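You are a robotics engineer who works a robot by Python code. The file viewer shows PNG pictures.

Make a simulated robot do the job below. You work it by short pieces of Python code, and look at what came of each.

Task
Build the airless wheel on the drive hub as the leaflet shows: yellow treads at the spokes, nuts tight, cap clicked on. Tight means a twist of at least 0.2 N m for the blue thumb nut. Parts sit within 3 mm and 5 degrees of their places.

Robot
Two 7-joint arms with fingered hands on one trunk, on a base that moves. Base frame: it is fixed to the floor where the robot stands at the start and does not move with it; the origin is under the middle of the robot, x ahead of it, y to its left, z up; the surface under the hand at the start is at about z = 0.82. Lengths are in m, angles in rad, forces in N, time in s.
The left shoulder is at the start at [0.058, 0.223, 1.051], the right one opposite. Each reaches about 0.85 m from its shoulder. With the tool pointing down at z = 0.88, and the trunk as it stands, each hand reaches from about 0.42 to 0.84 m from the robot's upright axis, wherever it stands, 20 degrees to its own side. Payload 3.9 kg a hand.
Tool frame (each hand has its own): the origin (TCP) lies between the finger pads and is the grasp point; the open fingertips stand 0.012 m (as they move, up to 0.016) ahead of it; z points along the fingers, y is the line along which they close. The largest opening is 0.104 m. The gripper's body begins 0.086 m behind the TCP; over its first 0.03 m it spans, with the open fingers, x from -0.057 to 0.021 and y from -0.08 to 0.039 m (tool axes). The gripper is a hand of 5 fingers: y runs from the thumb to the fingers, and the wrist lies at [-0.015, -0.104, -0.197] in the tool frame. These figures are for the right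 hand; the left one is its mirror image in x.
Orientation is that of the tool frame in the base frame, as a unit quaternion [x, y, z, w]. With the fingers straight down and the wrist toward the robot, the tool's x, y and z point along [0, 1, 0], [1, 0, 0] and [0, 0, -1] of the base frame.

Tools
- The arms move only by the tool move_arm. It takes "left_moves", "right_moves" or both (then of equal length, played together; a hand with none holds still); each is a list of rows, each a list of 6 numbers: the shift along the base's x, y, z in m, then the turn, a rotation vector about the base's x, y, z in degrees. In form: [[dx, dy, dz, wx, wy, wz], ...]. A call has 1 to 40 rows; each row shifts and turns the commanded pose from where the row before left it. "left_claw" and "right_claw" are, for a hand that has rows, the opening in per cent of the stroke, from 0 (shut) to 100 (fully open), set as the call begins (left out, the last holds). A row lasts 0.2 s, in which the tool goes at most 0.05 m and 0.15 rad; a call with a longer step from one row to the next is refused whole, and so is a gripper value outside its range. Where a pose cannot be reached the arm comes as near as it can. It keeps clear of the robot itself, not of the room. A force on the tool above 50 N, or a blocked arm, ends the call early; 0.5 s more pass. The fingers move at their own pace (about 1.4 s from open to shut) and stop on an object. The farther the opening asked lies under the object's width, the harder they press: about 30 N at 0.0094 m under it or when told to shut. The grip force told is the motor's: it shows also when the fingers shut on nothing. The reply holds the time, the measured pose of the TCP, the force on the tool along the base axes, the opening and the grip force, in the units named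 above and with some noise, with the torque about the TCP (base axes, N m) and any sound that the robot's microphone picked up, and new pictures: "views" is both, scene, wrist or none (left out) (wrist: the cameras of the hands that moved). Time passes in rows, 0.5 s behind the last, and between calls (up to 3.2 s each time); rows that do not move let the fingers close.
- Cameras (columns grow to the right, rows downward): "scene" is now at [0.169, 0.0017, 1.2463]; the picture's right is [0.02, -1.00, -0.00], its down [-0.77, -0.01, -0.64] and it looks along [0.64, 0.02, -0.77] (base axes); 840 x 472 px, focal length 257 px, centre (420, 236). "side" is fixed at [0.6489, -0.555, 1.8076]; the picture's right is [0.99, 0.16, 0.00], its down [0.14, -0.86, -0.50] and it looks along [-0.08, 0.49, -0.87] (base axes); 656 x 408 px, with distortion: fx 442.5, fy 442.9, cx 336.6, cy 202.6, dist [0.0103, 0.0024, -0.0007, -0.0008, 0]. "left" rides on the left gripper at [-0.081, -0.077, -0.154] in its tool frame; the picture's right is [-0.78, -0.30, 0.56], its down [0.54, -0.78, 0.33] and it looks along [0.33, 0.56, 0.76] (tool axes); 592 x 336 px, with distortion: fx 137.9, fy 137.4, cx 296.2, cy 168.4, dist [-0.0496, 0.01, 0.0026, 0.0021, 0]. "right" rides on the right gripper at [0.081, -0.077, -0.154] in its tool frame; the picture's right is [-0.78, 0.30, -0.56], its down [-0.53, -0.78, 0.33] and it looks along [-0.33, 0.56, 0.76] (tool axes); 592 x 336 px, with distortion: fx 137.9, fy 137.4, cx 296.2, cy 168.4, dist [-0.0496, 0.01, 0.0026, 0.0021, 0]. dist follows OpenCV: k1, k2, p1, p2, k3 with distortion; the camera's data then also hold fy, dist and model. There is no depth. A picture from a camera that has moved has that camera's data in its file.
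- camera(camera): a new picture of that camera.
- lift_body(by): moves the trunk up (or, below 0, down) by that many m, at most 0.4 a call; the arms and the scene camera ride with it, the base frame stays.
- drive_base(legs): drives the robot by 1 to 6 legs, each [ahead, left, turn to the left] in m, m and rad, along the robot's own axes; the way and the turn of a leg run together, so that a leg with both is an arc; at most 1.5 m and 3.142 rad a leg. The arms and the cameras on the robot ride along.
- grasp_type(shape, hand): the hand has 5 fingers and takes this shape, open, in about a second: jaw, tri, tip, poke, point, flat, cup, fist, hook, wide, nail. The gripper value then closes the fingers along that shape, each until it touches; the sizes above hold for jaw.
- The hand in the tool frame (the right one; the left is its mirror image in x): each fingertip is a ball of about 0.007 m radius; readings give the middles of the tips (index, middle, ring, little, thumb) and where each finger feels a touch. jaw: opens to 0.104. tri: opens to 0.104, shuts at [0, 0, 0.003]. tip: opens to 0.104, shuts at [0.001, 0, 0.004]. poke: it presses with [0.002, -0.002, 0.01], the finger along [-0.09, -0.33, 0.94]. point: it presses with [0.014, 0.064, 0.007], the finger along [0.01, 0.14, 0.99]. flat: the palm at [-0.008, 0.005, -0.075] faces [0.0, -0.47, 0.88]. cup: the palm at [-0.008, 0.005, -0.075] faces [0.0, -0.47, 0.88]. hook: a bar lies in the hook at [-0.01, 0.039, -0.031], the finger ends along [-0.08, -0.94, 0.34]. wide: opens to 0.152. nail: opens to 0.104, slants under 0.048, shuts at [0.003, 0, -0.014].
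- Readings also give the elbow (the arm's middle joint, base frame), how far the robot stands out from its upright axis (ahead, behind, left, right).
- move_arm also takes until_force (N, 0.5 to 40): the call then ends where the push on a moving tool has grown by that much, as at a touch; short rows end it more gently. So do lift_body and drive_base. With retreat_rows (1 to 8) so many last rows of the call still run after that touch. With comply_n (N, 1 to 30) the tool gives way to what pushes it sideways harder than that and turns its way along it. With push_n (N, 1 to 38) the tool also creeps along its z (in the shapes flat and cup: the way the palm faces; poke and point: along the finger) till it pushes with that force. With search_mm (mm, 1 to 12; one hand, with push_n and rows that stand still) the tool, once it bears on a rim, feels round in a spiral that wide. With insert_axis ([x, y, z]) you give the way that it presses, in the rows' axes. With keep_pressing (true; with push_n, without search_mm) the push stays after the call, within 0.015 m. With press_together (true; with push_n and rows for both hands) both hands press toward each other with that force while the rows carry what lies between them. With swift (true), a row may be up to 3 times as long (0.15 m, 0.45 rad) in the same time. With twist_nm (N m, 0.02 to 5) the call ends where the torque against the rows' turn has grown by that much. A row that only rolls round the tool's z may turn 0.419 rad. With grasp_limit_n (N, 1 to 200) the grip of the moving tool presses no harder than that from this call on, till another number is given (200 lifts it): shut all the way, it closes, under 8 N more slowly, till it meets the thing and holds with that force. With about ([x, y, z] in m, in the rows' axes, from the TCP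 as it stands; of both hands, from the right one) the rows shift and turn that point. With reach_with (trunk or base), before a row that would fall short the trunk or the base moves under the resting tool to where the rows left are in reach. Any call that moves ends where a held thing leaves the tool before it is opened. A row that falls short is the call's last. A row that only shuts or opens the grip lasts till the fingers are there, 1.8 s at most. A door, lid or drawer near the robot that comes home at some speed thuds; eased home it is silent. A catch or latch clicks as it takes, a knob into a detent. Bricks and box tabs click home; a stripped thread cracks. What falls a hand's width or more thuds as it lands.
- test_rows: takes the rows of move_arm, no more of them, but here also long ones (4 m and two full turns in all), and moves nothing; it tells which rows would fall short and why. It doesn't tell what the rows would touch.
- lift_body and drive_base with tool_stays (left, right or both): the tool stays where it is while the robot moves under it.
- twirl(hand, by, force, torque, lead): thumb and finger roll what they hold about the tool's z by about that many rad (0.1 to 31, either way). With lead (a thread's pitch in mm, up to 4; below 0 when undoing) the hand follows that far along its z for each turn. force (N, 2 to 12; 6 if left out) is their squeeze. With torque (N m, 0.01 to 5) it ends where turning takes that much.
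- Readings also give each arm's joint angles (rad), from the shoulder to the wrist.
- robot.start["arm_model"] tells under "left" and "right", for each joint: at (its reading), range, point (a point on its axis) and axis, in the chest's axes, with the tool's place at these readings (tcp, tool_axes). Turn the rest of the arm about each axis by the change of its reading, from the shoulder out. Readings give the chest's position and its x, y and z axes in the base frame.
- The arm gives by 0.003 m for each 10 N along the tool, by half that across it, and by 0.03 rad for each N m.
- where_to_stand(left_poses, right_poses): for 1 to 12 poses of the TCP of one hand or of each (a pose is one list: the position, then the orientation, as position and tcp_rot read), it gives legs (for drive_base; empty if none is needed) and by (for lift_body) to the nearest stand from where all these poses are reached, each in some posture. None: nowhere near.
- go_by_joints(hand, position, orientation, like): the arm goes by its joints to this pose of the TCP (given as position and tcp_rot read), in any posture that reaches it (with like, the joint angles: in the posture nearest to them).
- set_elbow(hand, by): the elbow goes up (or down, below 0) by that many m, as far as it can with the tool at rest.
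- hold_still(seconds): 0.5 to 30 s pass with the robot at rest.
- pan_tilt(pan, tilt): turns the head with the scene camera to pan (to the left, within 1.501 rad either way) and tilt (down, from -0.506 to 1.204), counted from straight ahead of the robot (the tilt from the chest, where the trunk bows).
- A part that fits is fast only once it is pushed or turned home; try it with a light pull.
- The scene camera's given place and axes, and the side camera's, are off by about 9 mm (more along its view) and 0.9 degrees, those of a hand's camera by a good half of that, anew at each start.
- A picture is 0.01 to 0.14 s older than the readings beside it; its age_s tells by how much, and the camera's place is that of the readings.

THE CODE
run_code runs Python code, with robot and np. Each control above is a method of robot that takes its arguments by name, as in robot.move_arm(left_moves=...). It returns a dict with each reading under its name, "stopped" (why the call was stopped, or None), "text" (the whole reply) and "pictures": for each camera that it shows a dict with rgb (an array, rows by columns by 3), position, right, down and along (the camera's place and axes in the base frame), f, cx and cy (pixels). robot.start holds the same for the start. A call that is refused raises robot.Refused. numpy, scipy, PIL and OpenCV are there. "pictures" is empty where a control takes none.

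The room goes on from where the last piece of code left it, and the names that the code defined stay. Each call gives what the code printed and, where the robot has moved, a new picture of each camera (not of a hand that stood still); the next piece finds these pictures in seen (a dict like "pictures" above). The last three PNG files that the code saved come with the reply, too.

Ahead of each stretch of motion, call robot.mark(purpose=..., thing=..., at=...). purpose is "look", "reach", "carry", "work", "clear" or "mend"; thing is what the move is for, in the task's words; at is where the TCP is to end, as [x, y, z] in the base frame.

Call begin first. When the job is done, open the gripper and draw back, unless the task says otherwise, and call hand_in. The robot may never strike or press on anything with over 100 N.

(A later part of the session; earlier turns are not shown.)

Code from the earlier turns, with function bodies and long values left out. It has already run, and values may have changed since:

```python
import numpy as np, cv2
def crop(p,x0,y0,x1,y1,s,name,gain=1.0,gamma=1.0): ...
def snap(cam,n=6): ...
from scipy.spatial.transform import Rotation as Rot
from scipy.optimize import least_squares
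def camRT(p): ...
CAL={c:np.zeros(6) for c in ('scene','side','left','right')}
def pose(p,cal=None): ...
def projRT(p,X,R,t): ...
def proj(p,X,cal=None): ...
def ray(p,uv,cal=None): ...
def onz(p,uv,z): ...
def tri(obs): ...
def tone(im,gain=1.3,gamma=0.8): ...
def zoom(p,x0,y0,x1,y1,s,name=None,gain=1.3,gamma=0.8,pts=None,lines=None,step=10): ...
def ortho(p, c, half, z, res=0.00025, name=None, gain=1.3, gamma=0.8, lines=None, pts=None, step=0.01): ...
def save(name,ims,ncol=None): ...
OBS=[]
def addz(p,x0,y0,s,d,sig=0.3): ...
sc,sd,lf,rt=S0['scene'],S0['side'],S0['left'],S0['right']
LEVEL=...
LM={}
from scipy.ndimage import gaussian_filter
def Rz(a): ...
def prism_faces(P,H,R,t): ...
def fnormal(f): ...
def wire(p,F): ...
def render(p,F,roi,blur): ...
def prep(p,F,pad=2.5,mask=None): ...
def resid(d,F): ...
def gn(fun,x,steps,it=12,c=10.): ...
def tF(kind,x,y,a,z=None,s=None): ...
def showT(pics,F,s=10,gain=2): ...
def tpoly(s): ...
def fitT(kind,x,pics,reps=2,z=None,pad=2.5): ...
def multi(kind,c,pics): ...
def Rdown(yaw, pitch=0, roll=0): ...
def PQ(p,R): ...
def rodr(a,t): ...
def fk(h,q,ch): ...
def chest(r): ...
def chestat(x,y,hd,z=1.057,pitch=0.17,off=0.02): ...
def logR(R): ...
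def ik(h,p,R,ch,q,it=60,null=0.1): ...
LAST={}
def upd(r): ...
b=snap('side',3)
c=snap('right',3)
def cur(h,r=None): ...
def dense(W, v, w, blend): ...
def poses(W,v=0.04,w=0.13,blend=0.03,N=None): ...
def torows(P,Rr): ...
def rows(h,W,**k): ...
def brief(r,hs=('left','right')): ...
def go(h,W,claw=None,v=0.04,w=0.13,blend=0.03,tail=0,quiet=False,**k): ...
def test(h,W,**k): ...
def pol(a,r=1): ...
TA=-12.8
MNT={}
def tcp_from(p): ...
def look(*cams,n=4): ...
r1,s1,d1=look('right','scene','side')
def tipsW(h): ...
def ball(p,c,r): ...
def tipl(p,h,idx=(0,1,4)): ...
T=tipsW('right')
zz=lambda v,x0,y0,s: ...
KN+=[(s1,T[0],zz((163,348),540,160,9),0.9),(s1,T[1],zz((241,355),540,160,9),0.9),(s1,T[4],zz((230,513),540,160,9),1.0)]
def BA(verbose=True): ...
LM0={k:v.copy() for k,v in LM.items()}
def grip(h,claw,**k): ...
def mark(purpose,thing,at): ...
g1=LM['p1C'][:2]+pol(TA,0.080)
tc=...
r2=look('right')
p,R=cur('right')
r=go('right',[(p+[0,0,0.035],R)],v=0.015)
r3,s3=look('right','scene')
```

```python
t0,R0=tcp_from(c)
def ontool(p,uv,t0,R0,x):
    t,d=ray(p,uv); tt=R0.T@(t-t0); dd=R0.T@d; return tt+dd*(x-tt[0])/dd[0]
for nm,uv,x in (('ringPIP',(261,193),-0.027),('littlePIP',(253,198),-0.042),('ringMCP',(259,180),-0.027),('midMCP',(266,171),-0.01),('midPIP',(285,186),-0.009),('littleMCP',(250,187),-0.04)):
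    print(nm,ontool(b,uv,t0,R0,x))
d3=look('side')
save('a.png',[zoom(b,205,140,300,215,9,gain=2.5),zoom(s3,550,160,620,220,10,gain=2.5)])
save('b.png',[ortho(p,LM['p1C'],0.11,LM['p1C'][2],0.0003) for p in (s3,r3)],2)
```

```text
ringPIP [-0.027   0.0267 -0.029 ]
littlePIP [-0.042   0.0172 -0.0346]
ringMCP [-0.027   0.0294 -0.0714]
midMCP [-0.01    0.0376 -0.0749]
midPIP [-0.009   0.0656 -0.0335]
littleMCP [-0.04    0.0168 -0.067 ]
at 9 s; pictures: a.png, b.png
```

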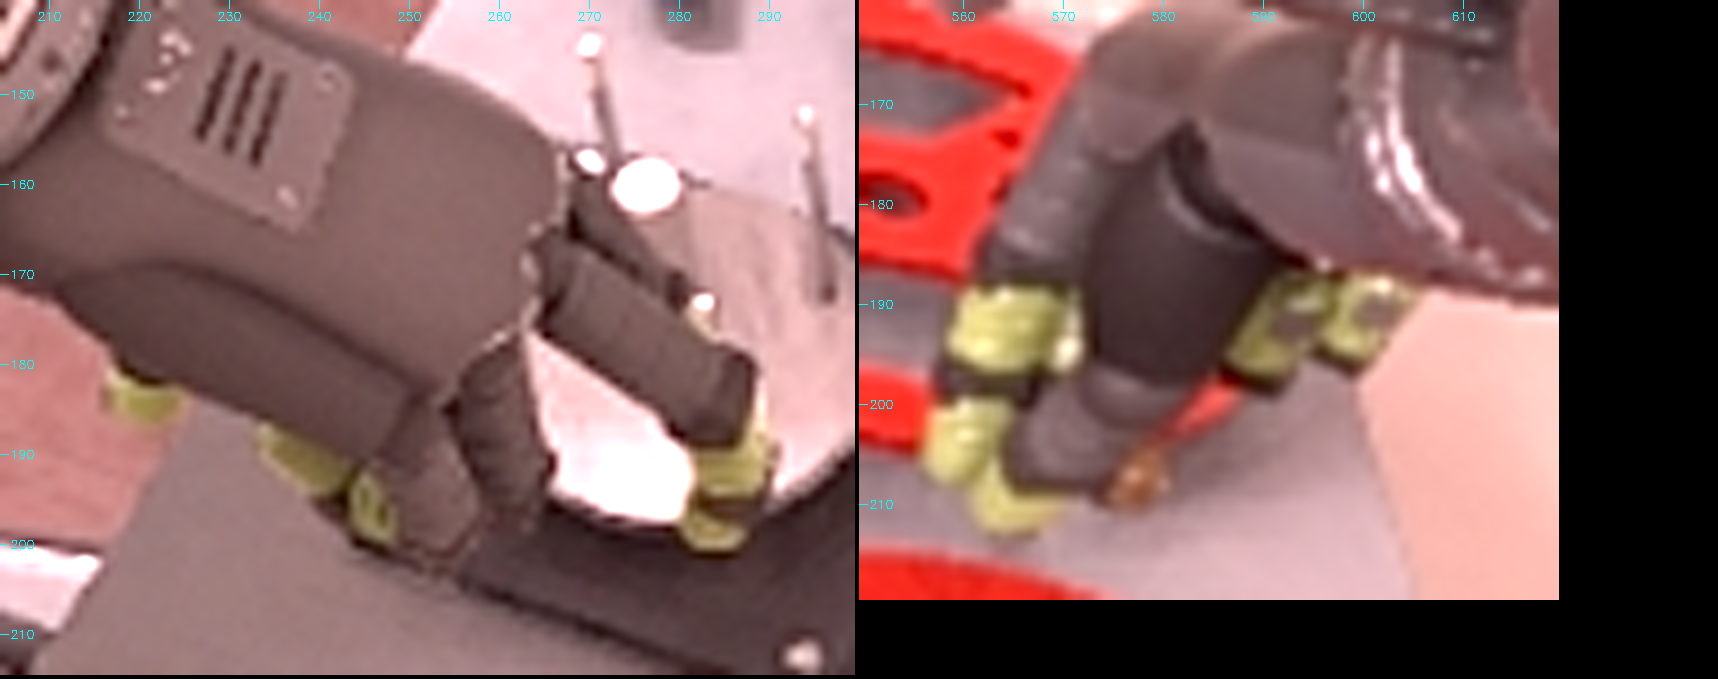

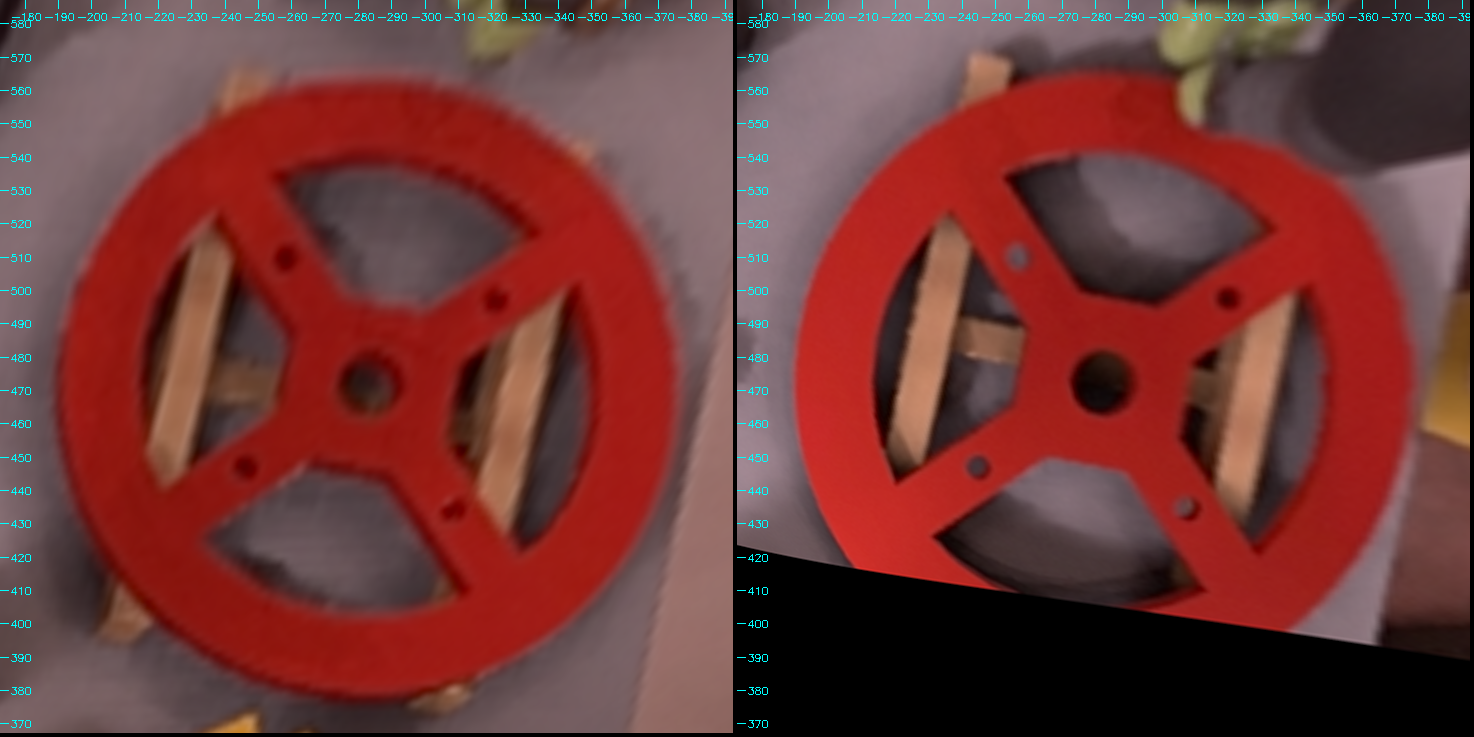

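```python
def sync(h,r):
    p=r['pictures'].get(h) or robot.camera(camera=h)['pictures'][h]; p=dict(p); p['cam']=h
    t,R=tcp_from(p); LAST[h+'_raw']=cur(h,r); LAST[h+'_position']=t; LAST[h+'_tcp_rot']=Rot.from_matrix(R).as_quat()
def yaw(R): return np.degrees(np.arctan2(R[1,1],R[0,1]))
def brief(r,hs=('left','right')):
    print('t',r.get('t'),'stopped:',r['stopped'])
    for h in hs:
        sync(h,r); p,R=cur(h); print(' ',h,p,'(raw-)',((LAST[h+'_raw'][0]-p)*1000).round(1),'yaw %.1f'%yaw(R),'z',R[:,2].round(3),'F',r[h+'_contact_force'],'M',r[h+'_moment'],'w',r[h+'_gripper_width'],'g',r[h+'_grip_force'],'\n    q',r[h+'_joint angles'],'elb',r[h+'_elbow'])
    known=set(robot.start)
    for k in r:
        if k not in known and 'joints allow' not in k and not k.startswith('stopped') and not (k.split('_')[0] in('left','right') and k.split('_')[0] not in hs): print('  *',k,r[k])
def upd(r):
    keep={}
    for h in ('left','right'):
        if h+'_raw' in LAST and h+'_position' in r:
            keep[h]=(np.array(LAST[h+'_position'])-LAST[h+'_raw'][0])
    LAST.update({k:v for k,v in r.items() if k!='pictures'})
    for h,d in keep.items(): LAST[h+'_raw']=cur(h,r); LAST[h+'_position']=np.array(r[h+'_position'])+d
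    return r
look('right'); print(cur('right')[0])
c1=np.array([0.4724,-0.2824]); a1=-11.6
g=c1+pol(a1,0.001)
mark('mend','red plate',np.r_[g,0.834])
r=go('right',[(np.r_[g,0.872],Rdown(a1)),(np.r_[g,0.852],Rdown(a1))],claw=58,v=0.022,blend=0.008)
r4=look('right'); print(r['right_fingertips'])
T=tipsW('right')
circ=lambda c,r,n=33:np.array([np.r_[np.array(c[:2])+pol(a,r),c[2]] for a in np.linspace(0,360,n)])
ortho(r4,c1,0.1,LM['p1C'][2],0.00022,'a.png',lines=[circ(T[i],0.007) for i in (0,1,4)],pts=[np.r_[c1,0]])
```

```text
[ 0.5551 -0.2998  0.868 ]
t 10.7 stopped: None
  right [ 0.4737 -0.2846  0.8536] (raw-) [-2.1  0.3  1.6] yaw -11.6 z [-0.002  0.001 -1.   ] F [0.3, 0.4, 0.2] M [0.02, -0.01, -0.01] w 0.0592 g 0.0 
    q [1.587, 1.218, -1.386, 2.236, 0.951, -1.412, 1.246] elb [0.188, -0.5247, 1.0388]
    err mm [ 0.3624 -2.0483  1.6444] deg [ 0.07  0.14 -0.01] rows 7
[[0.0094, 0.0366, 0.0037], [-0.0089, 0.0368, 0.0039], [-0.0259, -0.0069, -0.0545], [-0.0357, -0.0078, -0.0625], [0.0001, -0.0378, 0.0024]]
at 11 s; pictures: scene, right, side, a.png
```

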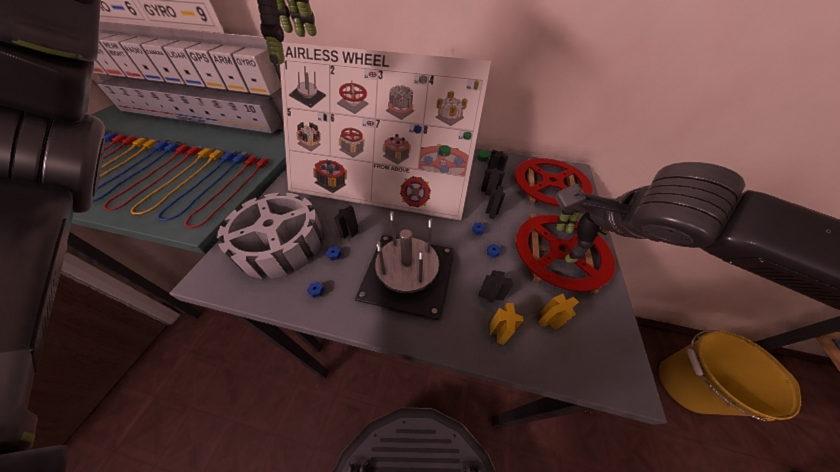

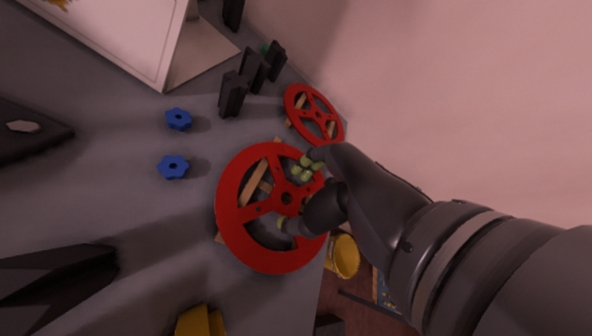

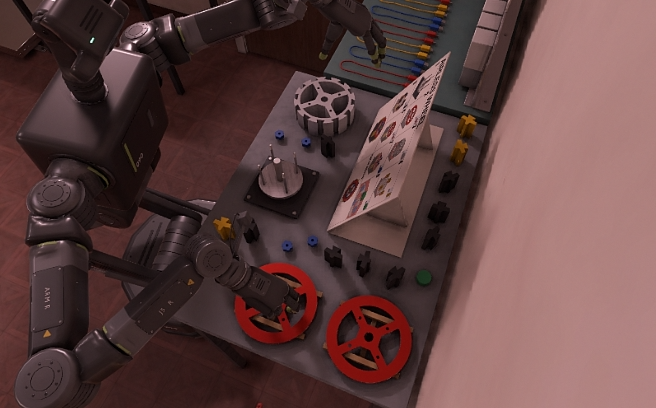

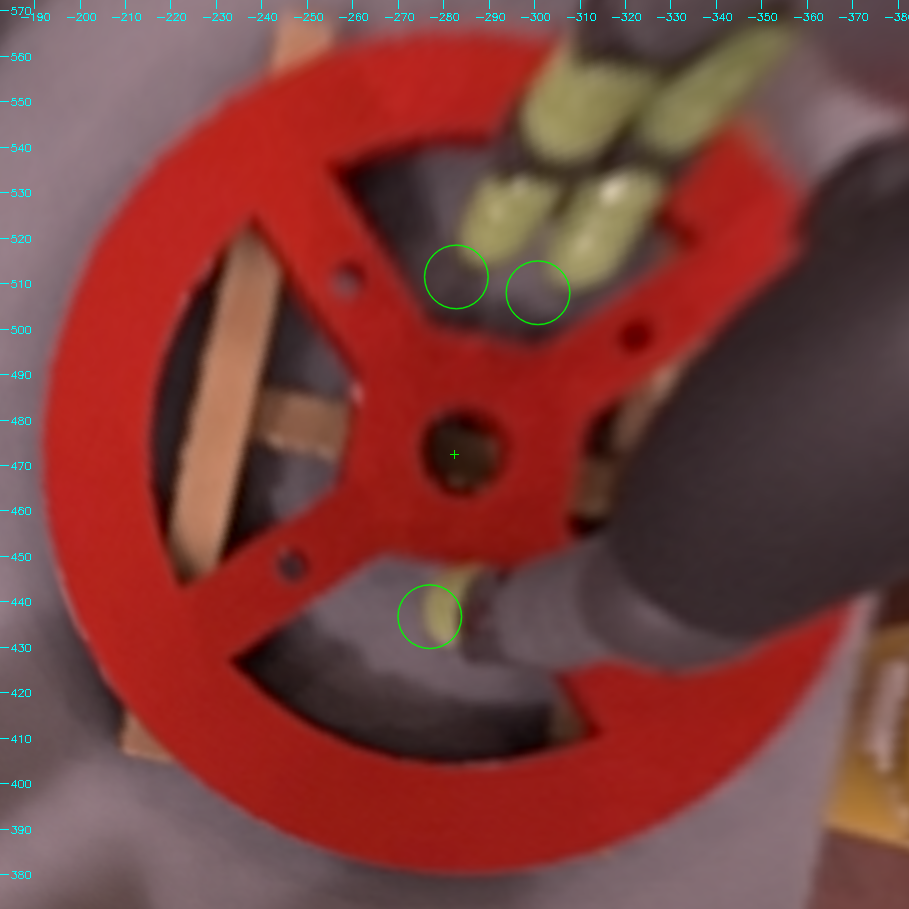

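```python
RAD=dict(axle=(0.009,1),cC=(0.0098,-1),p1C=(0.0098,-1),p2C=(0.0098,-1))
for n in ('sFL','sFR','sNL','sNR'): RAD[n]=(0.0052,1)
for n in ('nA','nB','nC','nD'): RAD[n]=(0.003,-1)
for n in ('cF','cR','cN','cL','p1FL','p1FR','p1NL','p1NR','p2FL','p2FR','p2NL','p2NR'): RAD[n]=(0.0033,-1)
def blob(p,X,rad,sign,srch=0.004,chan=None,R=np.eye(3)):
    res=rad/10; m=int(16+srch/res); ii,jj=np.mgrid[-m:m+1,-m:m+1]
    G=X+(np.stack([ii*res,jj*res,0*ii],-1))@R.T; uv=proj(p,G).astype(np.float32); H,W=p['rgb'].shape[:2]
    Rc,tc=pose(p); q=(X-tc)@Rc
    if q[2]<0.02 or np.hypot(q[0],q[1])/q[2]>2.4 or uv.min()<0 or uv[...,0].max()>W-1 or uv[...,1].max()>H-1: return None,0
    I=p['rgb'].astype(np.float32); I=I[...,0] if chan is None else I[...,chan]
    pt=cv2.remap(np.ascontiguousarray(I),uv[...,0],uv[...,1],cv2.INTER_CUBIC)
    a,b_=np.mgrid[-16:17,-16:17]; tp=gaussian_filter((np.hypot(a,b_)<=10).astype(np.float32),2.)*sign
    cc=cv2.matchTemplate(pt,tp.astype(np.float32),cv2.TM_CCOEFF_NORMED); i,j=np.unravel_index(cc.argmax(),cc.shape)
    if i in(0,cc.shape[0]-1) or j in (0,cc.shape[1]-1): return None,0
    di=.5*(cc[i-1,j]-cc[i+1,j])/(cc[i-1,j]-2*cc[i,j]+cc[i+1,j]); dj=.5*(cc[i,j-1]-cc[i,j+1])/(cc[i,j-1]-2*cc[i,j]+cc[i,j+1])
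    return proj(p,X+R@np.array([(i+di+16-m)*res,(j+dj+16-m)*res,0])),cc[i,j]
def detect(p,names,thr=0.8,srch=0.005):
    out={}
    for n in names:
        uv,s=blob(p,LM[n],*RAD[n],srch=srch,chan=2 if n[0]=='n' else None)
        if s>thr: out[n]=uv
    return out
def setraw(p,t,R):
    M,o=MNT[p['cam']]; Rc=R@M; p['given']=p.get('given',camRT(p)); p['position']=t+R@o; p['right'],p['down'],p['along']=Rc.T; p.pop('Rfix',None); p.pop('tfix',None); p['tcp']=(t,R)
dR=lambda v:Rot.from_rotvec(np.radians(v)).as_matrix()
RAW={id(r1):(np.array([0.5506,-0.2971,0.8767]),dR([.23,-.11,.37])@Rdown(TA)),id(r2):(np.array([0.55535,-0.3014,0.8397]),dR([.25,.05,-.11])@Rdown(TA)),
     id(r3):(np.array([0.5529,-0.3023,0.8704]),dR([.03,-.07,.05])@r2['tcp'][1]),id(r4):LAST['right_raw']}
for p in (r3,r4):
    d=detect(p,['nC','nD','p2C','p2FL','p2FR','p2NL','sFR'],0.75); print({k:(v-proj(p,LM[k])).round(2) for k,v in d.items()})
    for k,v in d.items(): OBS.append((p,k,v,0.4))
d=detect(r2,['nC','nD']); print(d)
for k,v in d.items(): OBS.append((r2,k,v,0.6))
# the moved plate as new landmarks
for k,ang in (('C',None),('FL',33.4),('NL',123.4),('NR',213.4),('FR',303.4)):
    LM['q'+k]=np.r_[c1+(0 if ang is None else pol(ang,0.0454)),LM['p1C'][2]]; RAD['q'+k]=RAD['p1'+k]
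for p in (r3,r4,s3):
    d=detect(p,['qC','qFL','qNL','qNR','qFR'],0.6,0.003); print({k:(v-proj(p,LM[k])).round(2) for k,v in d.items()})
    for k,v in d.items(): OBS.append((p,k,v,0.5))
for k,v in detect(s3,['sFL','sFR','sNL','sNR','nA','nB','nC','nD','cC','axle']).items(): OBS.append((s3,k,v,0.3))
LEVEL[3]+=['qC','qFL','qNL','qNR','qFR']
print('--- given camera poses'); BA()
print([(n,LM[n]) for n in ('axle','qC','tbNL')])
for p in (r1,r2,r3,r4): setraw(p,*RAW[id(p)])
t,R=r1['tcp']; T=r1['tips']@R.T+t
for i,j in enumerate((0,1,4)):
    KN[i]=(KN[i][0],T[j],*KN[i][2:]); KN[i+3]=(KN[i+3][0],T[j],*KN[i+3][2:])
print('--- raw TCP readings'); BA()
print([(n,LM[n]) for n in ('axle','qC','tbNL')])
```

```text
{'nC': array([-2.36, -1.01]), 'nD': array([-3.5 , -0.23]), 'p2C': array([-0.78, -0.5 ]), 'p2FL': array([-0.24, -0.76]), 'p2FR': array([-0.36, -0.66]), 'p2NL': array([-0.66, -0.71])}
{'nC': array([ 0.88, -0.66]), 'nD': array([ 0.87, -0.88]), 'p2C': array([-0.04, -0.52]), 'p2FR': array([ 0.05, -0.56]), 'p2NL': array([ 0.22, -0.55])}
{'nC': array([ 85.1403, 171.8316])}
{'qC': array([-0.25,  0.1 ]), 'qFL': array([-0.06,  0.46]), 'qNL': array([0.28, 0.47]), 'qNR': array([0.52, 0.1 ]), 'qFR': array([-0.35, -0.09])}
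{'qC': array([ 0.97, -0.06]), 'qFL': array([ 1.56, -0.07]), 'qNL': array([1.8, 0.2]), 'qFR': array([ 0.88, -0.25])}
{'qC': array([0.38, 0.3 ]), 'qFL': array([0.58, 0.31]), 'qNL': array([0.94, 0.26]), 'qNR': array([0.93, 0.36]), 'qFR': array([0.48, 0.26])}
--- given camera poses
scene 37 rms px 0.15 slack [-0.1 -0.1 -0.1 -0.1  0.1  0.1] []
side 31 rms px 0.20 slack [-0.  0.  0. -0.  0. -0.] []
left 23 rms px 0.25 slack [-0.5 -0.3 -0.7  0.1 -0.  -0. ] []
right 19 rms px 0.26 slack [ 1.4  1.3  0.7  0.1 -0.7  0.3] []
right 15 rms px 0.16 slack [-0.  -0.8 -0.5 -0.1 -0.  -0.7] []
right 11 rms px 0.23 slack [ 0.4 -0.2 -0.7  0.   0.   0.4] []
right 11 rms px 0.10 slack [-0.5  1.1 -0.4  0.7  0.3  0.4] []
right 9 rms px 0.13 slack [-0.4 -0.6  0.6 -0.5  0.1 -0.6] []
scene 14 rms px 0.06 slack [ 0.   0.2 -0.4 -0.  -0.  -0.1] []
scene 3 rms px 0.21 slack [-0.2  0.4  0.1  0.1  0.  -0. ] []
scene [-0.0057  0.0151 -0.0074 -0.001   0.0062  0.0001]
side [-0.0019  0.0058  0.0008 -0.0005  0.0018 -0.0068]
left [-0.0037 -0.0022 -0.006   0.0013 -0.     -0.0001]
right [ 0.0046  0.0044 -0.0013  0.0012 -0.0022 -0.0002]
[('axle', array([0.4153, 0.0244, 0.9389])), ('qC', array([ 0.4719, -0.283 ,  0.8362])), ('tbNL', array([0.3653, 0.447 , 0.8179]))]
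--- raw TCP readings
scene 37 rms px 0.16 slack [-0.1 -0.2 -0.2 -0.1  0.   0.1] []
side 31 rms px 0.19 slack [-0.  0.  0. -0.  0. -0.] []
left 23 rms px 0.25 slack [-0.3  0.  -0.6  0.1 -0.  -0. ] []
right 19 rms px 0.27 slack [ 0.8  1.2  0.2  0.5 -0.3  0. ] []
right 15 rms px 0.16 slack [-0.4 -0.4 -0.  -0.4  0.1  0. ] []
right 11 rms px 0.25 slack [-0.2 -0.2 -0.7  0.1  0.5  0.2] []
right 11 rms px 0.11 slack [-0.3 -0.3  1.2 -0.4 -0.3 -0. ] []
right 9 rms px 0.13 slack [ 0.6  0.5 -0.4  0.3 -0.  -0.3] []
scene 14 rms px 0.06 slack [ 0.1  0.1 -0.2 -0.  -0.  -0. ] []
scene 3 rms px 0.22 slack [-0.3  0.5  0.2  0.1  0.1 -0. ] []
scene [-0.006   0.0184 -0.0053 -0.0009  0.0046 -0.    ]
side [-0.0028  0.0053  0.0044 -0.0017  0.0004 -0.0039]
left [-0.0021  0.0001 -0.0047  0.0023 -0.0004 -0.0014]
right [ 0.0027  0.0071  0.0008  0.0009 -0.0027 -0.0009]
[('axle', array([0.4148, 0.0229, 0.942 ])), ('qC', array([ 0.4699, -0.2829,  0.8401])), ('tbNL', array([0.3664, 0.4422, 0.822 ]))]
at 11 s; pictures: none, as the robot has not moved
```

```python
def meanpose(A,B): return (A[0]+B[0])/2,Rot.from_rotvec(logR(B[1]@A[1].T)/2).as_matrix()@A[1]
def given_tcp(p):
    Rc,tc=p.get('given') or camRT(p); M,o=MNT[p['cam']]; R=Rc@M.T; return tc-R@o,R
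for p in (r1,r2,r3,r4): setraw(p,*meanpose(given_tcp(p),RAW[id(p)]))
t,R=r1['tcp']; T=r1['tips']@R.T+t
for i,j in enumerate((0,1,4)):
    KN[i]=(KN[i][0],T[j],*KN[i][2:]); KN[i+3]=(KN[i+3][0],T[j],*KN[i+3][2:])
BA(); print([(n,LM[n]) for n in ('axle','qC','tbNL','sbFL','tipFL','cC')])
RAWP={'right':LAST['right_raw'],'left':cur('left')}
def setcur(h,t,R): LAST[h+'_position']=np.array(t); LAST[h+'_tcp_rot']=Rot.from_matrix(R).as_quat()
def upd(r):
    LAST.update({k:v for k,v in r.items() if k!='pictures'})
    for h in ('left','right'): RAWP[h]=cur(h,r)
    return r
def sync(h,r=None):
    p=dict(robot.camera(camera=h)['pictures'][h]); p['cam']=h; setcur(h,*meanpose(given_tcp(p),RAWP[h]))
def brief(r,hs=('left','right')):
    print('t',r.get('t'),'stopped:',r['stopped'])
    for h in hs:
        sync(h); p,R=cur(h); print(' ',h,p,'(raw-)',((RAWP[h][0]-p)*1000).round(1),'yaw %.1f'%yaw(R),'z',R[:,2].round(3),'F',r[h+'_contact_force'],'M',r[h+'_moment'],'w',r[h+'_gripper_width'],'g',r[h+'_grip_force'],'\n    q',r[h+'_joint angles'],'elb',r[h+'_elbow'])
    known=set(robot.start)
    for k in r:
        if k not in known and 'joints allow' not in k and not k.startswith('stopped') and not (k.split('_')[0] in('left','right') and k.split('_')[0] not in hs): print('  *',k,r[k])
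def look(*cams,n=4):
    out=[]
    for c_ in cams:
        p=snap(c_,n); out.append(p)
        if c_ in MNT:
            setraw(p,*meanpose(given_tcp(p),RAWP[c_])); setcur(c_,*p['tcp']); p['tips']=np.array(LAST[c_+'_fingertips'])
    return out if len(out)>1 else out[0]
def truetcp(p):
    # TCP from the picture's refined pose
    Rc,tc=pose(p); c_=CAL[p['cam']]; Rn=Rc@Rot.from_rotvec(c_[:3]).as_matrix().T; tn=tc-Rn@c_[3:]; M,o=MNT[p['cam']]; R=Rn@M.T; return tn-R@o,R
print(truetcp(r4)[0],r4['tcp'][0],truetcp(r2)[0])
setcur('right',*truetcp(r4))
g=LM['qC'][:2]+pol(a1,0.001); zg=LM['qC'][2]-0.0015
print(g,zg)
r=go('right',[(np.r_[g,zg],Rdown(a1))],v=0.01,until_force=5)
if not r['stopped']: r=grip('right',0,grasp_limit_n=14)
r5=look('right')
zoom(r5,200,120,360,290,6,'a.png',lines=tipl(r5,'right'),gain=1.8)
```

```text
scene 37 rms px 0.15 slack [-0.1 -0.1 -0.1 -0.1  0.1  0.1] []
side 31 rms px 0.19 slack [-0.  0.  0. -0.  0. -0.] []
left 23 rms px 0.25 slack [-0.4 -0.2 -0.6  0.1 -0.  -0. ] []
right 19 rms px 0.26 slack [ 1.1  1.3  0.5  0.3 -0.5  0.2] []
right 15 rms px 0.16 slack [-0.2 -0.7 -0.3 -0.3  0.  -0.3] []
right 11 rms px 0.24 slack [ 0.1 -0.2 -0.7  0.   0.2  0.3] []
right 11 rms px 0.10 slack [-0.4  0.4  0.3  0.1 -0.   0.2] []
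right 9 rms px 0.12 slack [ 0.1 -0.1  0.1 -0.1  0.  -0.4] []
scene 14 rms px 0.06 slack [ 0.1  0.1 -0.3 -0.  -0.  -0.1] []
scene 3 rms px 0.21 slack [-0.2  0.4  0.2  0.1  0.1 -0. ] []
scene [-0.0058  0.0168 -0.0063 -0.0009  0.0054  0.0001]
side [-0.0024  0.0055  0.0026 -0.0011  0.0011 -0.0053]
left [-0.003  -0.001  -0.0054  0.0018 -0.0002 -0.0007]
right [ 0.0037  0.0057 -0.0003  0.001  -0.0025 -0.0006]
[('axle', array([0.4151, 0.0236, 0.9404])), ('qC', array([ 0.471 , -0.283 ,  0.8381])), ('tbNL', array([0.3658, 0.4446, 0.8199])), ('sbFL', array([0.4531, 0.0477, 0.8622])), ('tipFL', array([0.454 , 0.0479, 0.9476])), ('cC', array([0.4841, 0.2879, 0.8808]))]
[ 0.4724 -0.2842  0.8547] [ 0.4727 -0.2845  0.8544] [ 0.5559 -0.3012  0.8382]
[ 0.4719 -0.2832] 0.8366177815527902
t 12.2 stopped: None
  right [ 0.4716 -0.2829  0.8352] (raw-) [-0.2 -0.9  0.3] yaw -11.6 z [ 0.005 -0.004 -1.   ] F [0.0, -0.2, 0.0] M [0.03, 0.0, 0.01] w 0.0592 g 0.0 
    q [1.541, 1.215, -1.408, 2.243, 0.881, -1.386, 1.276] elb [0.1867, -0.5237, 1.0255]
    err mm [-0.3096  0.3137 -1.4129] deg [-0.24 -0.26  0.  ] rows 4
t 13.3 stopped: None
  right [ 0.4715 -0.2823  0.8351] (raw-) [-0.2 -1.   0.3] yaw -11.6 z [ 0.004 -0.004 -1.   ] F [0.6, 0.0, 0.2] M [0.03, -0.05, -0.04] w 0.0441 g 14.6 
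    q [1.541, 1.215, -1.408, 2.244, 0.881, -1.388, 1.278] elb [0.1901, -0.5232, 1.0297]
  * right_mean force [0.22, -0.14, -0.23]
  * right_touch [[0.0116, 0.026, 0.004], [-0.0112, 0.0229, 0.0037], None, None, [-0.0016, -0.025, 0.0032]]
    tips [[0.009, 0.0299, 0.0042], [-0.0091, 0.0274, 0.0034], [-0.0253, -0.0074, -0.0572], [-0.0361, -0.0079, -0.0627], [0.0019, -0.0313, 0.0027]]
at 13 s; pictures: scene, right, side, a.png
```

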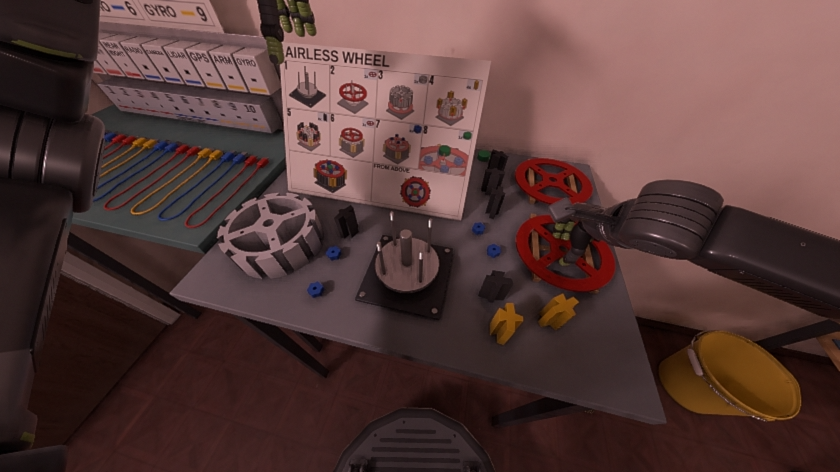

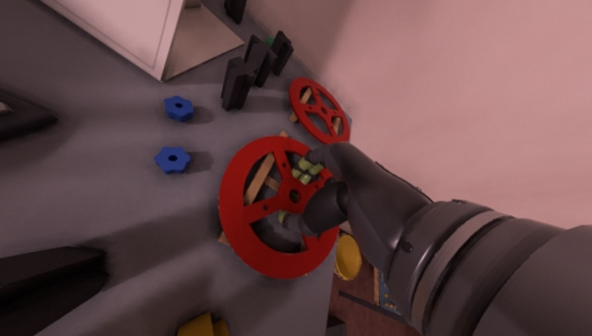

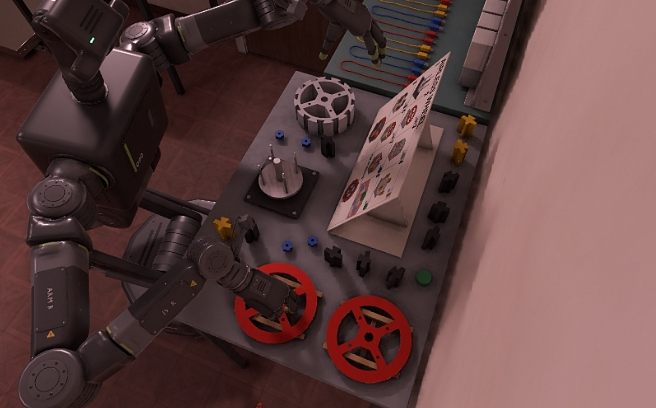

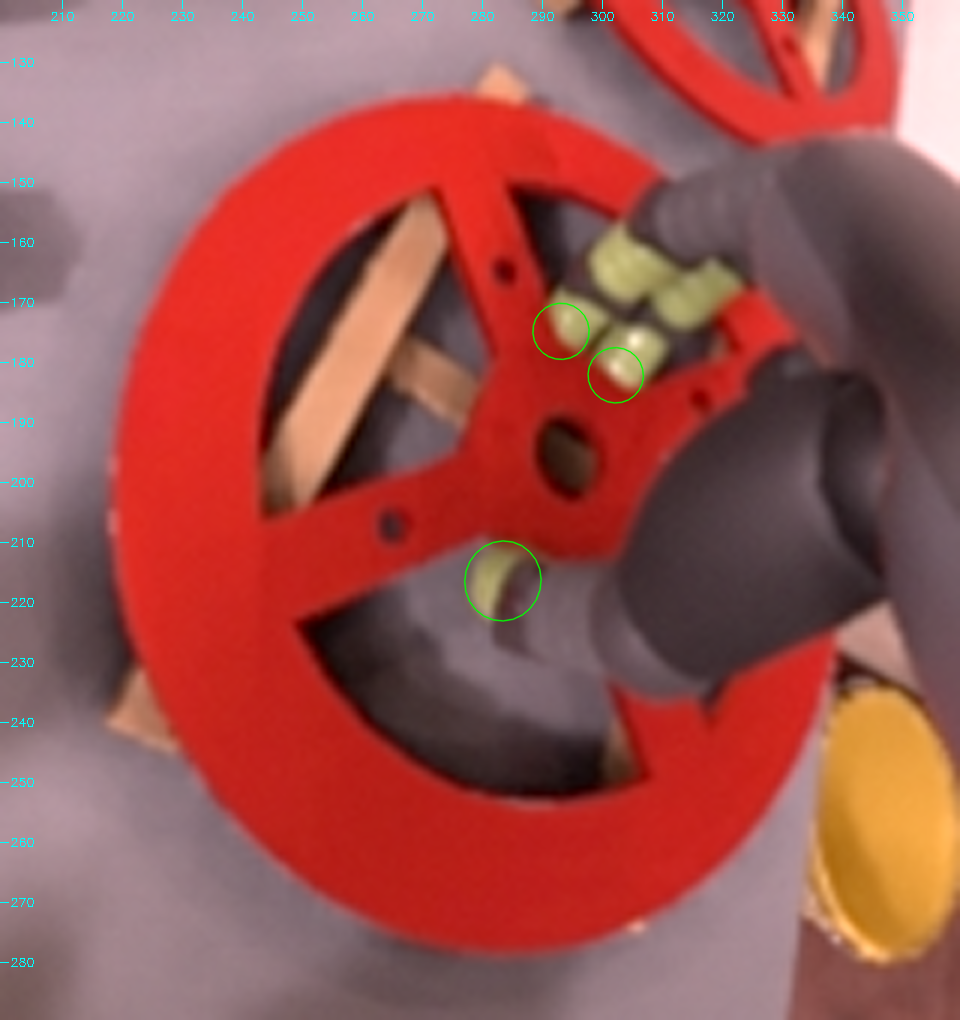

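```python
mark('carry','red plate',[0.415,0.024,0.91])
p,R=cur('right')
r=go('right',[(p+[0,0,0.075],R)],v=0.015); print(r['right_fingertips'])
r6,s6=look('right','scene')
save('a.png',[zoom(r5,200,120,360,290,4,gain=1.8),zoom(r6,200,120,360,290,4,gain=1.8),zoom(s6,490,130,680,300,4,gain=1.8)],2)
```

```text
t 15.2 stopped: None
  right [ 0.472  -0.283   0.9094] (raw-) [-0.5 -1.1  1.7] yaw -11.6 z [ 0.004 -0.004 -1.   ] F [0.0, -0.5, -1.1] M [0.01, 0.01, 0.01] w 0.0392 g 14.1 
    q [1.686, 1.197, -1.311, 2.225, 1.077, -1.522, 1.197] elb [0.1939, -0.5232, 1.0548]
  * right_touch [[0.0108, 0.0237, 0.0042], [-0.011, 0.0239, 0.0038], None, None, [-0.0022, -0.023, 0.003]]
    err mm [ 0.557  -0.7221 -0.7231] deg [ 0.    0.02 -0.03] rows 7
[[0.0092, 0.0268, 0.0044], [-0.0074, 0.0285, 0.0034], [-0.0255, -0.0053, -0.0649], [-0.0365, -0.0063, -0.0712], [-0.0009, -0.0284, 0.0026]]
at 15 s; pictures: scene, right, side, a.png
```

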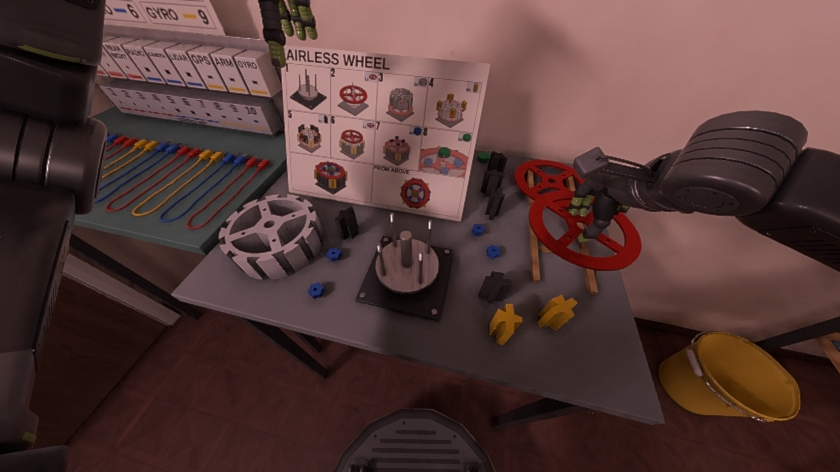

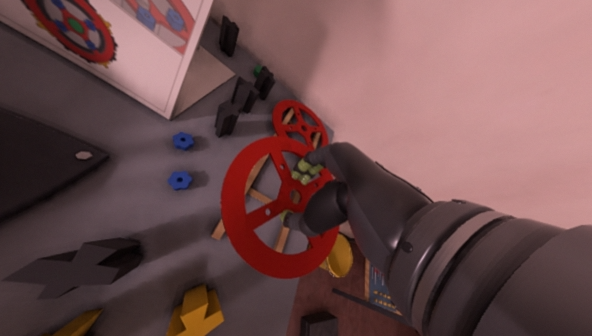

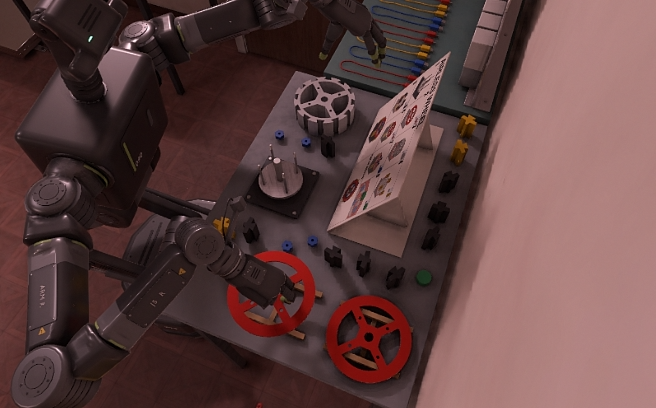

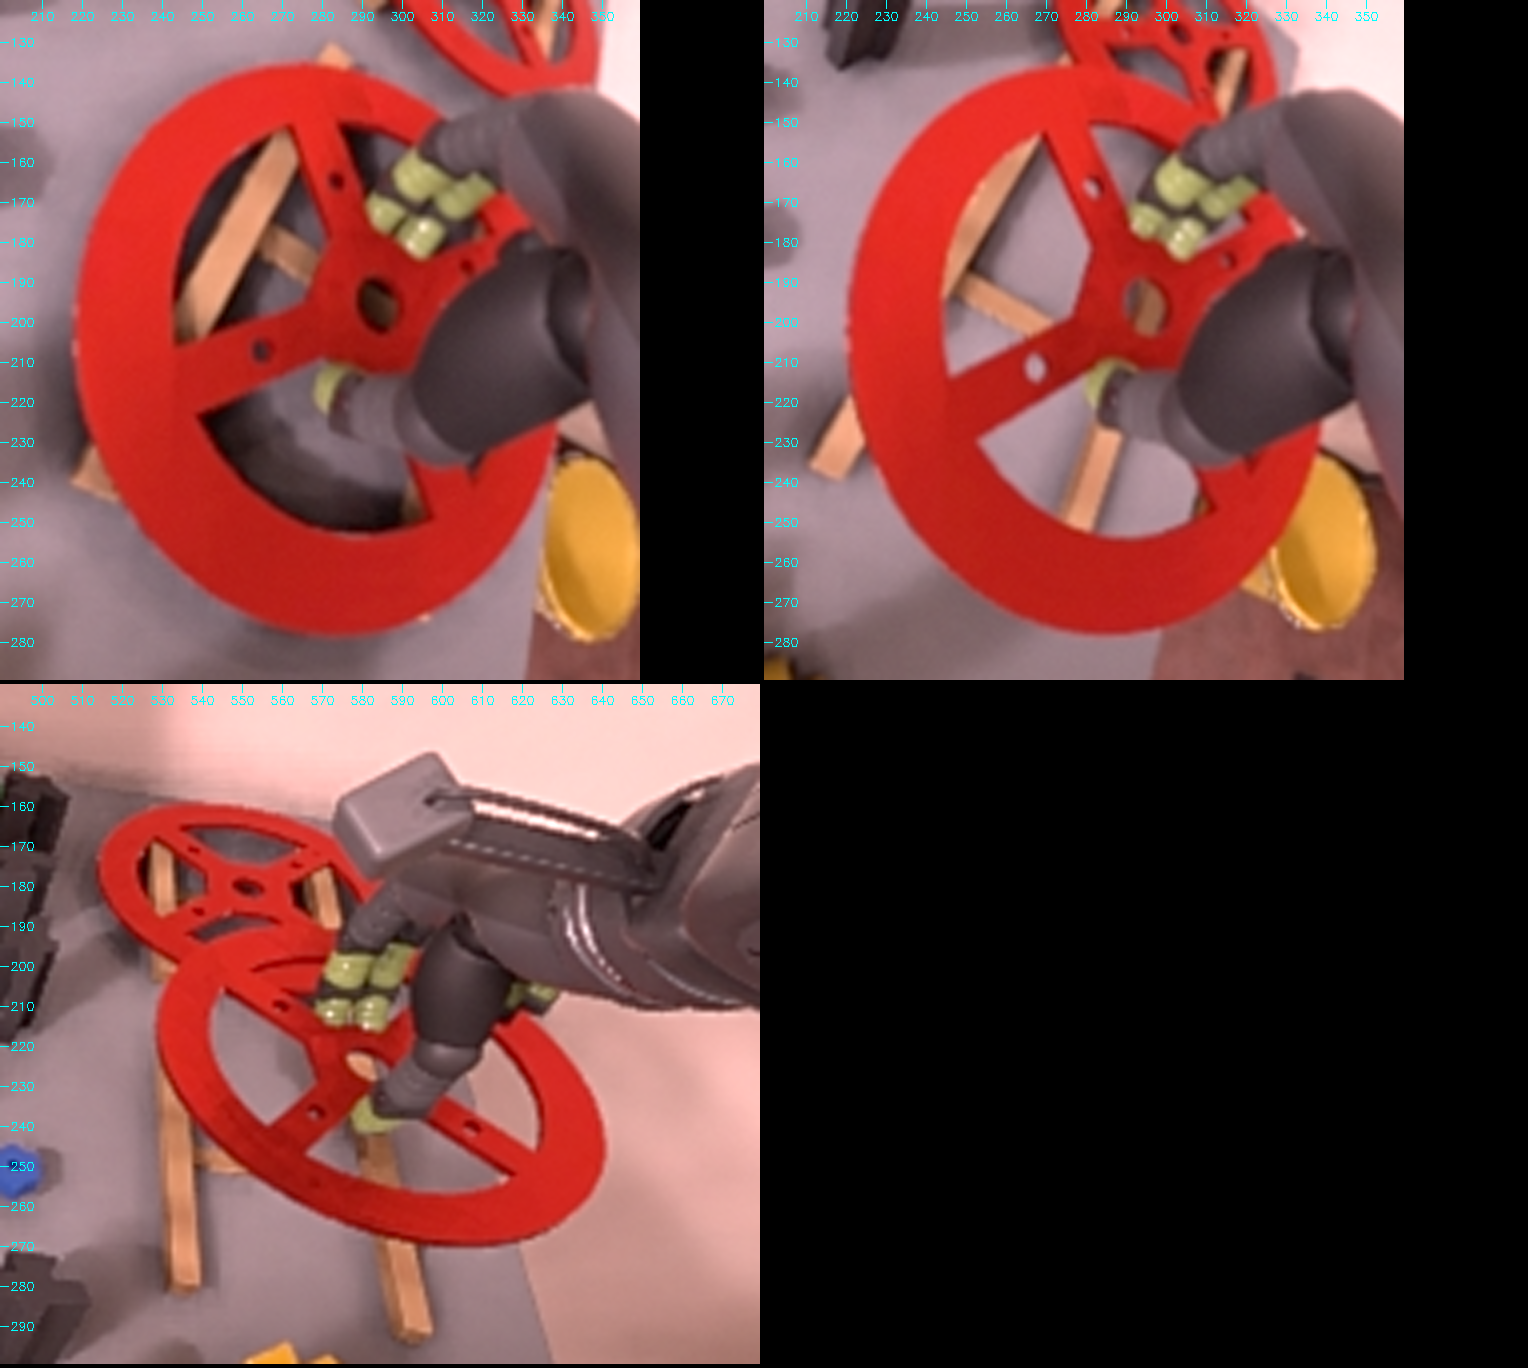

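```python
from scipy.ndimage import map_coordinates
def arc(r,a0,a1,n,sgn,c=(0,0)):
    a=np.radians(np.linspace(a0,a1,n)); N=np.c_[np.cos(a),np.sin(a)]; return np.array(c)+r*N,sgn*N
def seg(p,q,n,m=0.15):
    p,q=np.array(p,float),np.array(q,float); t=np.linspace(m,1-m,n)[:,None]; d=(q-p)/np.linalg.norm(q-p); return p+t*(q-p),np.tile([d[1],-d[0]],(n,1))
def wheel_outline(s,core=False):
    # mm; spokes along the x and y axes; normals point out of the material
    E=[]; w=s['sw']; Ri=s['Ri']; f=s['f']*np.sqrt(2)-w; e=np.sqrt(Ri**2-w**2)
    Q=[arc(Ri,14,76,14,-1),seg((e,w),(f,w),8),seg((f,w),(w,f),5),seg((w,f),(w,e),8),arc(s['rh'],0,315,8,-1,(s['Rs'],0)),arc(s['rc'],0,72,5,-1)]
    if not core: Q.append(arc(s['R'],0,86,22,1))
    else:
        for a in (0,30,60):
            M=Rz(a)[:2,:2]; x0=s['R']-s['sd']; x1=np.sqrt(s['R']**2-s['sn']**2)
            for P,N in (arc(s['R'],8,22,5,1),seg((x0,-s['se']),(x0,s['se']),4,.25),seg((x0,s['se']),(x1,s['sn']),3,.3),seg((x1,-s['sn']),(x0,-s['se']),3,.3)): Q.append((P@M.T,N@M.T))
    P=np.concatenate([q[0] for q in Q]);N=np.concatenate([q[1] for q in Q])
    P=np.concatenate([P@Rz(a)[:2,:2].T for a in (0,90,180,270)]);N=np.concatenate([N@Rz(a)[:2,:2].T for a in (0,90,180,270)])
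    return np.c_[P/1000,np.zeros(len(P))],np.c_[N,np.zeros(len(N))]
PL=dict(R=92,Ri=67,sw=10,f=24,rh=3.3,rc=9.8,Rs=45,th=5)
CO=dict(R=85,Ri=67,sw=9,f=23.5,rh=3.3,rc=9.8,Rs=45,th=0,sd=10,sn=7.5,se=11.5)
def feat(p,kind):
    I=p['rgb'].astype(np.float32)
    if kind=='red': return I[...,0]-(I[...,1]+I[...,2])*0.62
    return I.mean(2)
def model3(s,core,R,t,cpos):
    P,N=wheel_outline(s,core); X=P@R.T+t; Nw=N@R.T
    low=np.sum(Nw*(cpos-X),1)>0
    # inside holes the near top edge and the far bottom edge bound the gap; outside likewise
    X=X-np.outer(low,R[:,2])*s['th']/1000
    return X,Nw,low
def edges(p,I,X,Nw,rng=3.,gmin=6):
    u=proj(p,X); Tw=np.cross(Nw,[0,0,1.]); tt=proj(p,X+Tw*1e-4)-u; nn=proj(p,X+Nw*1e-4)-u
    n=np.c_[tt[:,1],-tt[:,0]]; n/=np.linalg.norm(n,axis=1,keepdims=True); n*=np.sign(np.sum(n*nn,1))[:,None]
    s=np.arange(-rng-1,rng+1.01,0.25); S=u[:,None]+s[None,:,None]*n[:,None]
    V=map_coordinates(I,[S[...,1],S[...,0]],order=3,mode='nearest'); G=(V[:,:-4]-V[:,4:]); sm=s[2:-2]
    j=G.argmax(1); ok=(j>0)&(j<G.shape[1]-1); j=np.clip(j,1,G.shape[1]-2); i=np.arange(len(j))
    d=.5*(G[i,j-1]-G[i,j+1])/np.minimum(G[i,j-1]-2*G[i,j]+G[i,j+1],-1e-6); off=sm[j]+0.25*np.clip(d,-1,1)
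    H,W=I.shape; Rc,tc=pose(p); q=(X-tc)@Rc
    ok&=(G[i,j]>gmin)&(u[:,0]>3)&(u[:,0]<W-4)&(u[:,1]>3)&(u[:,1]<H-4)&(q[:,2]>0.02)&(np.hypot(q[:,0],q[:,1])<2.4*q[:,2])
    return u+off[:,None]*n,n,ok
def fitwheel(items,s,core=False,keys=(),dof=(0,1,2,3,4,5),rngs=(4,3,2,1.5,1.2),sig=0.3,show=True):
    # items: list of [R,t,pics]
    s=dict(s); items=[[np.array(R),np.array(t,float),pics] for R,t,pics in items]; dof=list(dof); nd=len(dof)
    for rng in rngs:
        M=[]
        for R,t,pics in items:
            for p in pics:
                X,Nw,low=model3(s,core,R,t,pose(p)[1]); M.append(edges(p,feat(p,'lum' if core else 'red'),X,Nw,rng,gmin=12 if core else 10))
        def unpack(x):
            s2=dict(s); s2.update({k:s[k]+v*1000 for k,v in zip(keys,x[nd*len(items):])}); out=[]
            for i,(R,t,pics) in enumerate(items):
                d=np.zeros(6); d[dof]=x[nd*i:nd*i+nd]; out.append([Rot.from_rotvec(d[3:]*10).as_matrix()@R,t+d[:3],pics])
            return s2,out
        def f(x):
            s2,it=unpack(x); r=[];k=0
            for R,t,pics in it:
                for p in pics:
                    u,n,ok=M[k];k+=1; X=model3(s2,core,R,t,pose(p)[1])[0]; r.append((np.sum((proj(p,X)-u)*n,1)/sig)[ok])
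            return np.concatenate(r)
        o=least_squares(f,np.zeros(nd*len(items)+len(keys)),loss='cauchy',f_scale=max(1,rng/1.5),diff_step=None,x_scale=1e-3); s,items=unpack(o.x)
    if show: print('edges',len(o.fun),'med px %.2f'%(np.median(np.abs(o.fun))*sig),{k:round(s[k],2) for k in keys})
    return s,items
def desc(R,t): return '%s yaw %.2f tilt %s'%(t,np.degrees(np.arctan2(R[1,0],R[0,0])),np.degrees(R[:2,2]).round(2))
PL,it=fitwheel([[Rz(32.1),LM['p1C'],(sc,sd,r1,r2)],[Rz(32.3),LM['p2C'],(sc,sd,r1,r2,r4)],[Rz(33.4),LM['qC'],(r3,r4,s3)]],PL,keys=('R','Ri','sw','f','rh','rc','Rs','th'),dof=(0,1,2,5))
for R,t,_ in it: print(desc(R,t))
P2=it[1][:2]
CO,it=fitwheel([[Rz(31.6),LM['cC'],(sc,sd,lf,rt)]],CO,True,keys=('R','Ri','sw','f','rh','rc','Rs','sd','sn','se'),dof=(0,1,2,5)); CORE0=it[0][:2]; print(desc(*CORE0))
def pnp(p,names=None,thr=0.8,extra=None,srch=0.005,verbose=True,sp=(.002,.0008)):
    p.pop('Rfix',None); p.pop('tfix',None)
    for rep in range(2):
        d=detect(p,names or STATIC,thr,srch if rep==0 else 0.002)
        X=np.array([LM[k] for k in d]).reshape(-1,3); U=np.array(list(d.values())).reshape(-1,2)
        f=lambda x:np.r_[((proj(p,X,CAL[p['cam']]+x)-U)/0.25).ravel(),x/np.repeat(sp,3)]
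        o=least_squares(f,np.zeros(6),loss='soft_l1',x_scale=1e-3); p['Rfix'],p['tfix']=pose(p,CAL[p['cam']]+o.x)
    p['det']=d
    if verbose: print('pnp',p['cam'],{k:round(float(np.linalg.norm(e))*.25,2) for k,e in zip(d,o.fun[:-6].reshape(-1,2))},(o.x*1000).round(1))
STATIC=['sFL','sFR','sNL','sNR','axle','nA','nB','nC','nD','cC','cF','cR','cN','cL','p2C','p2FL','p2FR','p2NL','p2NR']
d6=look('side'); pnp(r6); pnp(s6); pnp(d6)
t,R=truetcp(r6)
for pics in ((r6,),(s6,),(d6,),(r6,s6,d6)):
    _,it=fitwheel([[Rz(38),t+[0,0,0.002],pics]],PL); print(desc(*it[0][:2]))
Rp,tp=it[0][:2]; print('tcp',t)
save('a.png',[zoom(p,*box,5,pts=proj(p,model3(PL,False,Rp,tp,pose(p)[1])[0])) for p,box in ((r6,(210,125,350,285)),(s6,(515,180,655,280)))])
```

```text
edges 2892 med px 0.18 {'R': np.float64(91.91), 'Ri': np.float64(68.66), 'sw': np.float64(8.99), 'f': np.float64(24.85), 'rh': np.float64(3.48), 'rc': np.float64(9.4), 'Rs': np.float64(45.1), 'th': np.float64(3.44)}
[ 0.4761 -0.2824  0.8384] yaw 32.50 tilt [0. 0.]
[ 0.6863 -0.3289  0.8381] yaw 32.26 tilt [0. 0.]
[ 0.471  -0.2835  0.8382] yaw 33.74 tilt [0. 0.]
edges 1330 med px 0.11 {'R': np.float64(85.35), 'Ri': np.float64(67.75), 'sw': np.float64(8.27), 'f': np.float64(23.84), 'rh': np.float64(3.2), 'rc': np.float64(9.69), 'Rs': np.float64(45.2), 'sd': np.float64(10.15), 'sn': np.float64(6.15), 'se': np.float64(11.74)}
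[0.4842 0.2877 0.881 ] yaw 31.78 tilt [0. 0.]
pnp right {'sFR': 0.06, 'nC': 0.09, 'nD': 0.05, 'p2C': 0.35, 'p2NL': 0.29} [-0.1 -0.3 -0.1 -0.1  0.2 -0.5]
pnp scene {'sFL': 0.23, 'sFR': 0.05, 'sNL': 0.16, 'sNR': 0.11, 'axle': 0.26, 'nA': 0.12, 'nB': 0.05, 'nC': 0.02, 'nD': 0.14, 'cC': 0.11, 'cF': 0.01, 'cR': 0.12, 'cN': 0.16, 'cL': 0.19, 'p2C': 0.06, 'p2FL': 0.25, 'p2FR': 0.04, 'p2NL': 0.1} [-0.4 -0.2 -0.1  0.2 -0.2 -0.2]
pnp side {'sFL': 0.22, 'sFR': 0.07, 'sNL': 0.21, 'sNR': 0.14, 'axle': 0.24, 'nA': 0.05, 'nB': 0.14, 'nC': 0.19, 'nD': 0.03, 'cC': 0.05, 'cF': 0.11, 'cR': 0.05, 'cN': 0.02, 'cL': 0.04, 'p2C': 0.1, 'p2FL': 0.2, 'p2FR': 0.08, 'p2NL': 0.04, 'p2NR': 0.21} [ 0.   0.1  0.1 -0.1  0.   0. ]
edges 207 med px 0.23 {}
[ 0.4702 -0.2856  0.9116] yaw 39.63 tilt [-0.08 -0.85]
edges 195 med px 0.15 {}
[ 0.4703 -0.286   0.9115] yaw 39.46 tilt [-0.24 -0.56]
edges 180 med px 0.09 {}
[ 0.4703 -0.2858  0.9121] yaw 39.76 tilt [ 0.24 -0.94]
edges 584 med px 0.15 {}
[ 0.4702 -0.2857  0.9117] yaw 39.68 tilt [-0.24 -0.69]
tcp [ 0.4716 -0.2827  0.9096]
at 15 s; pictures: a.png
```

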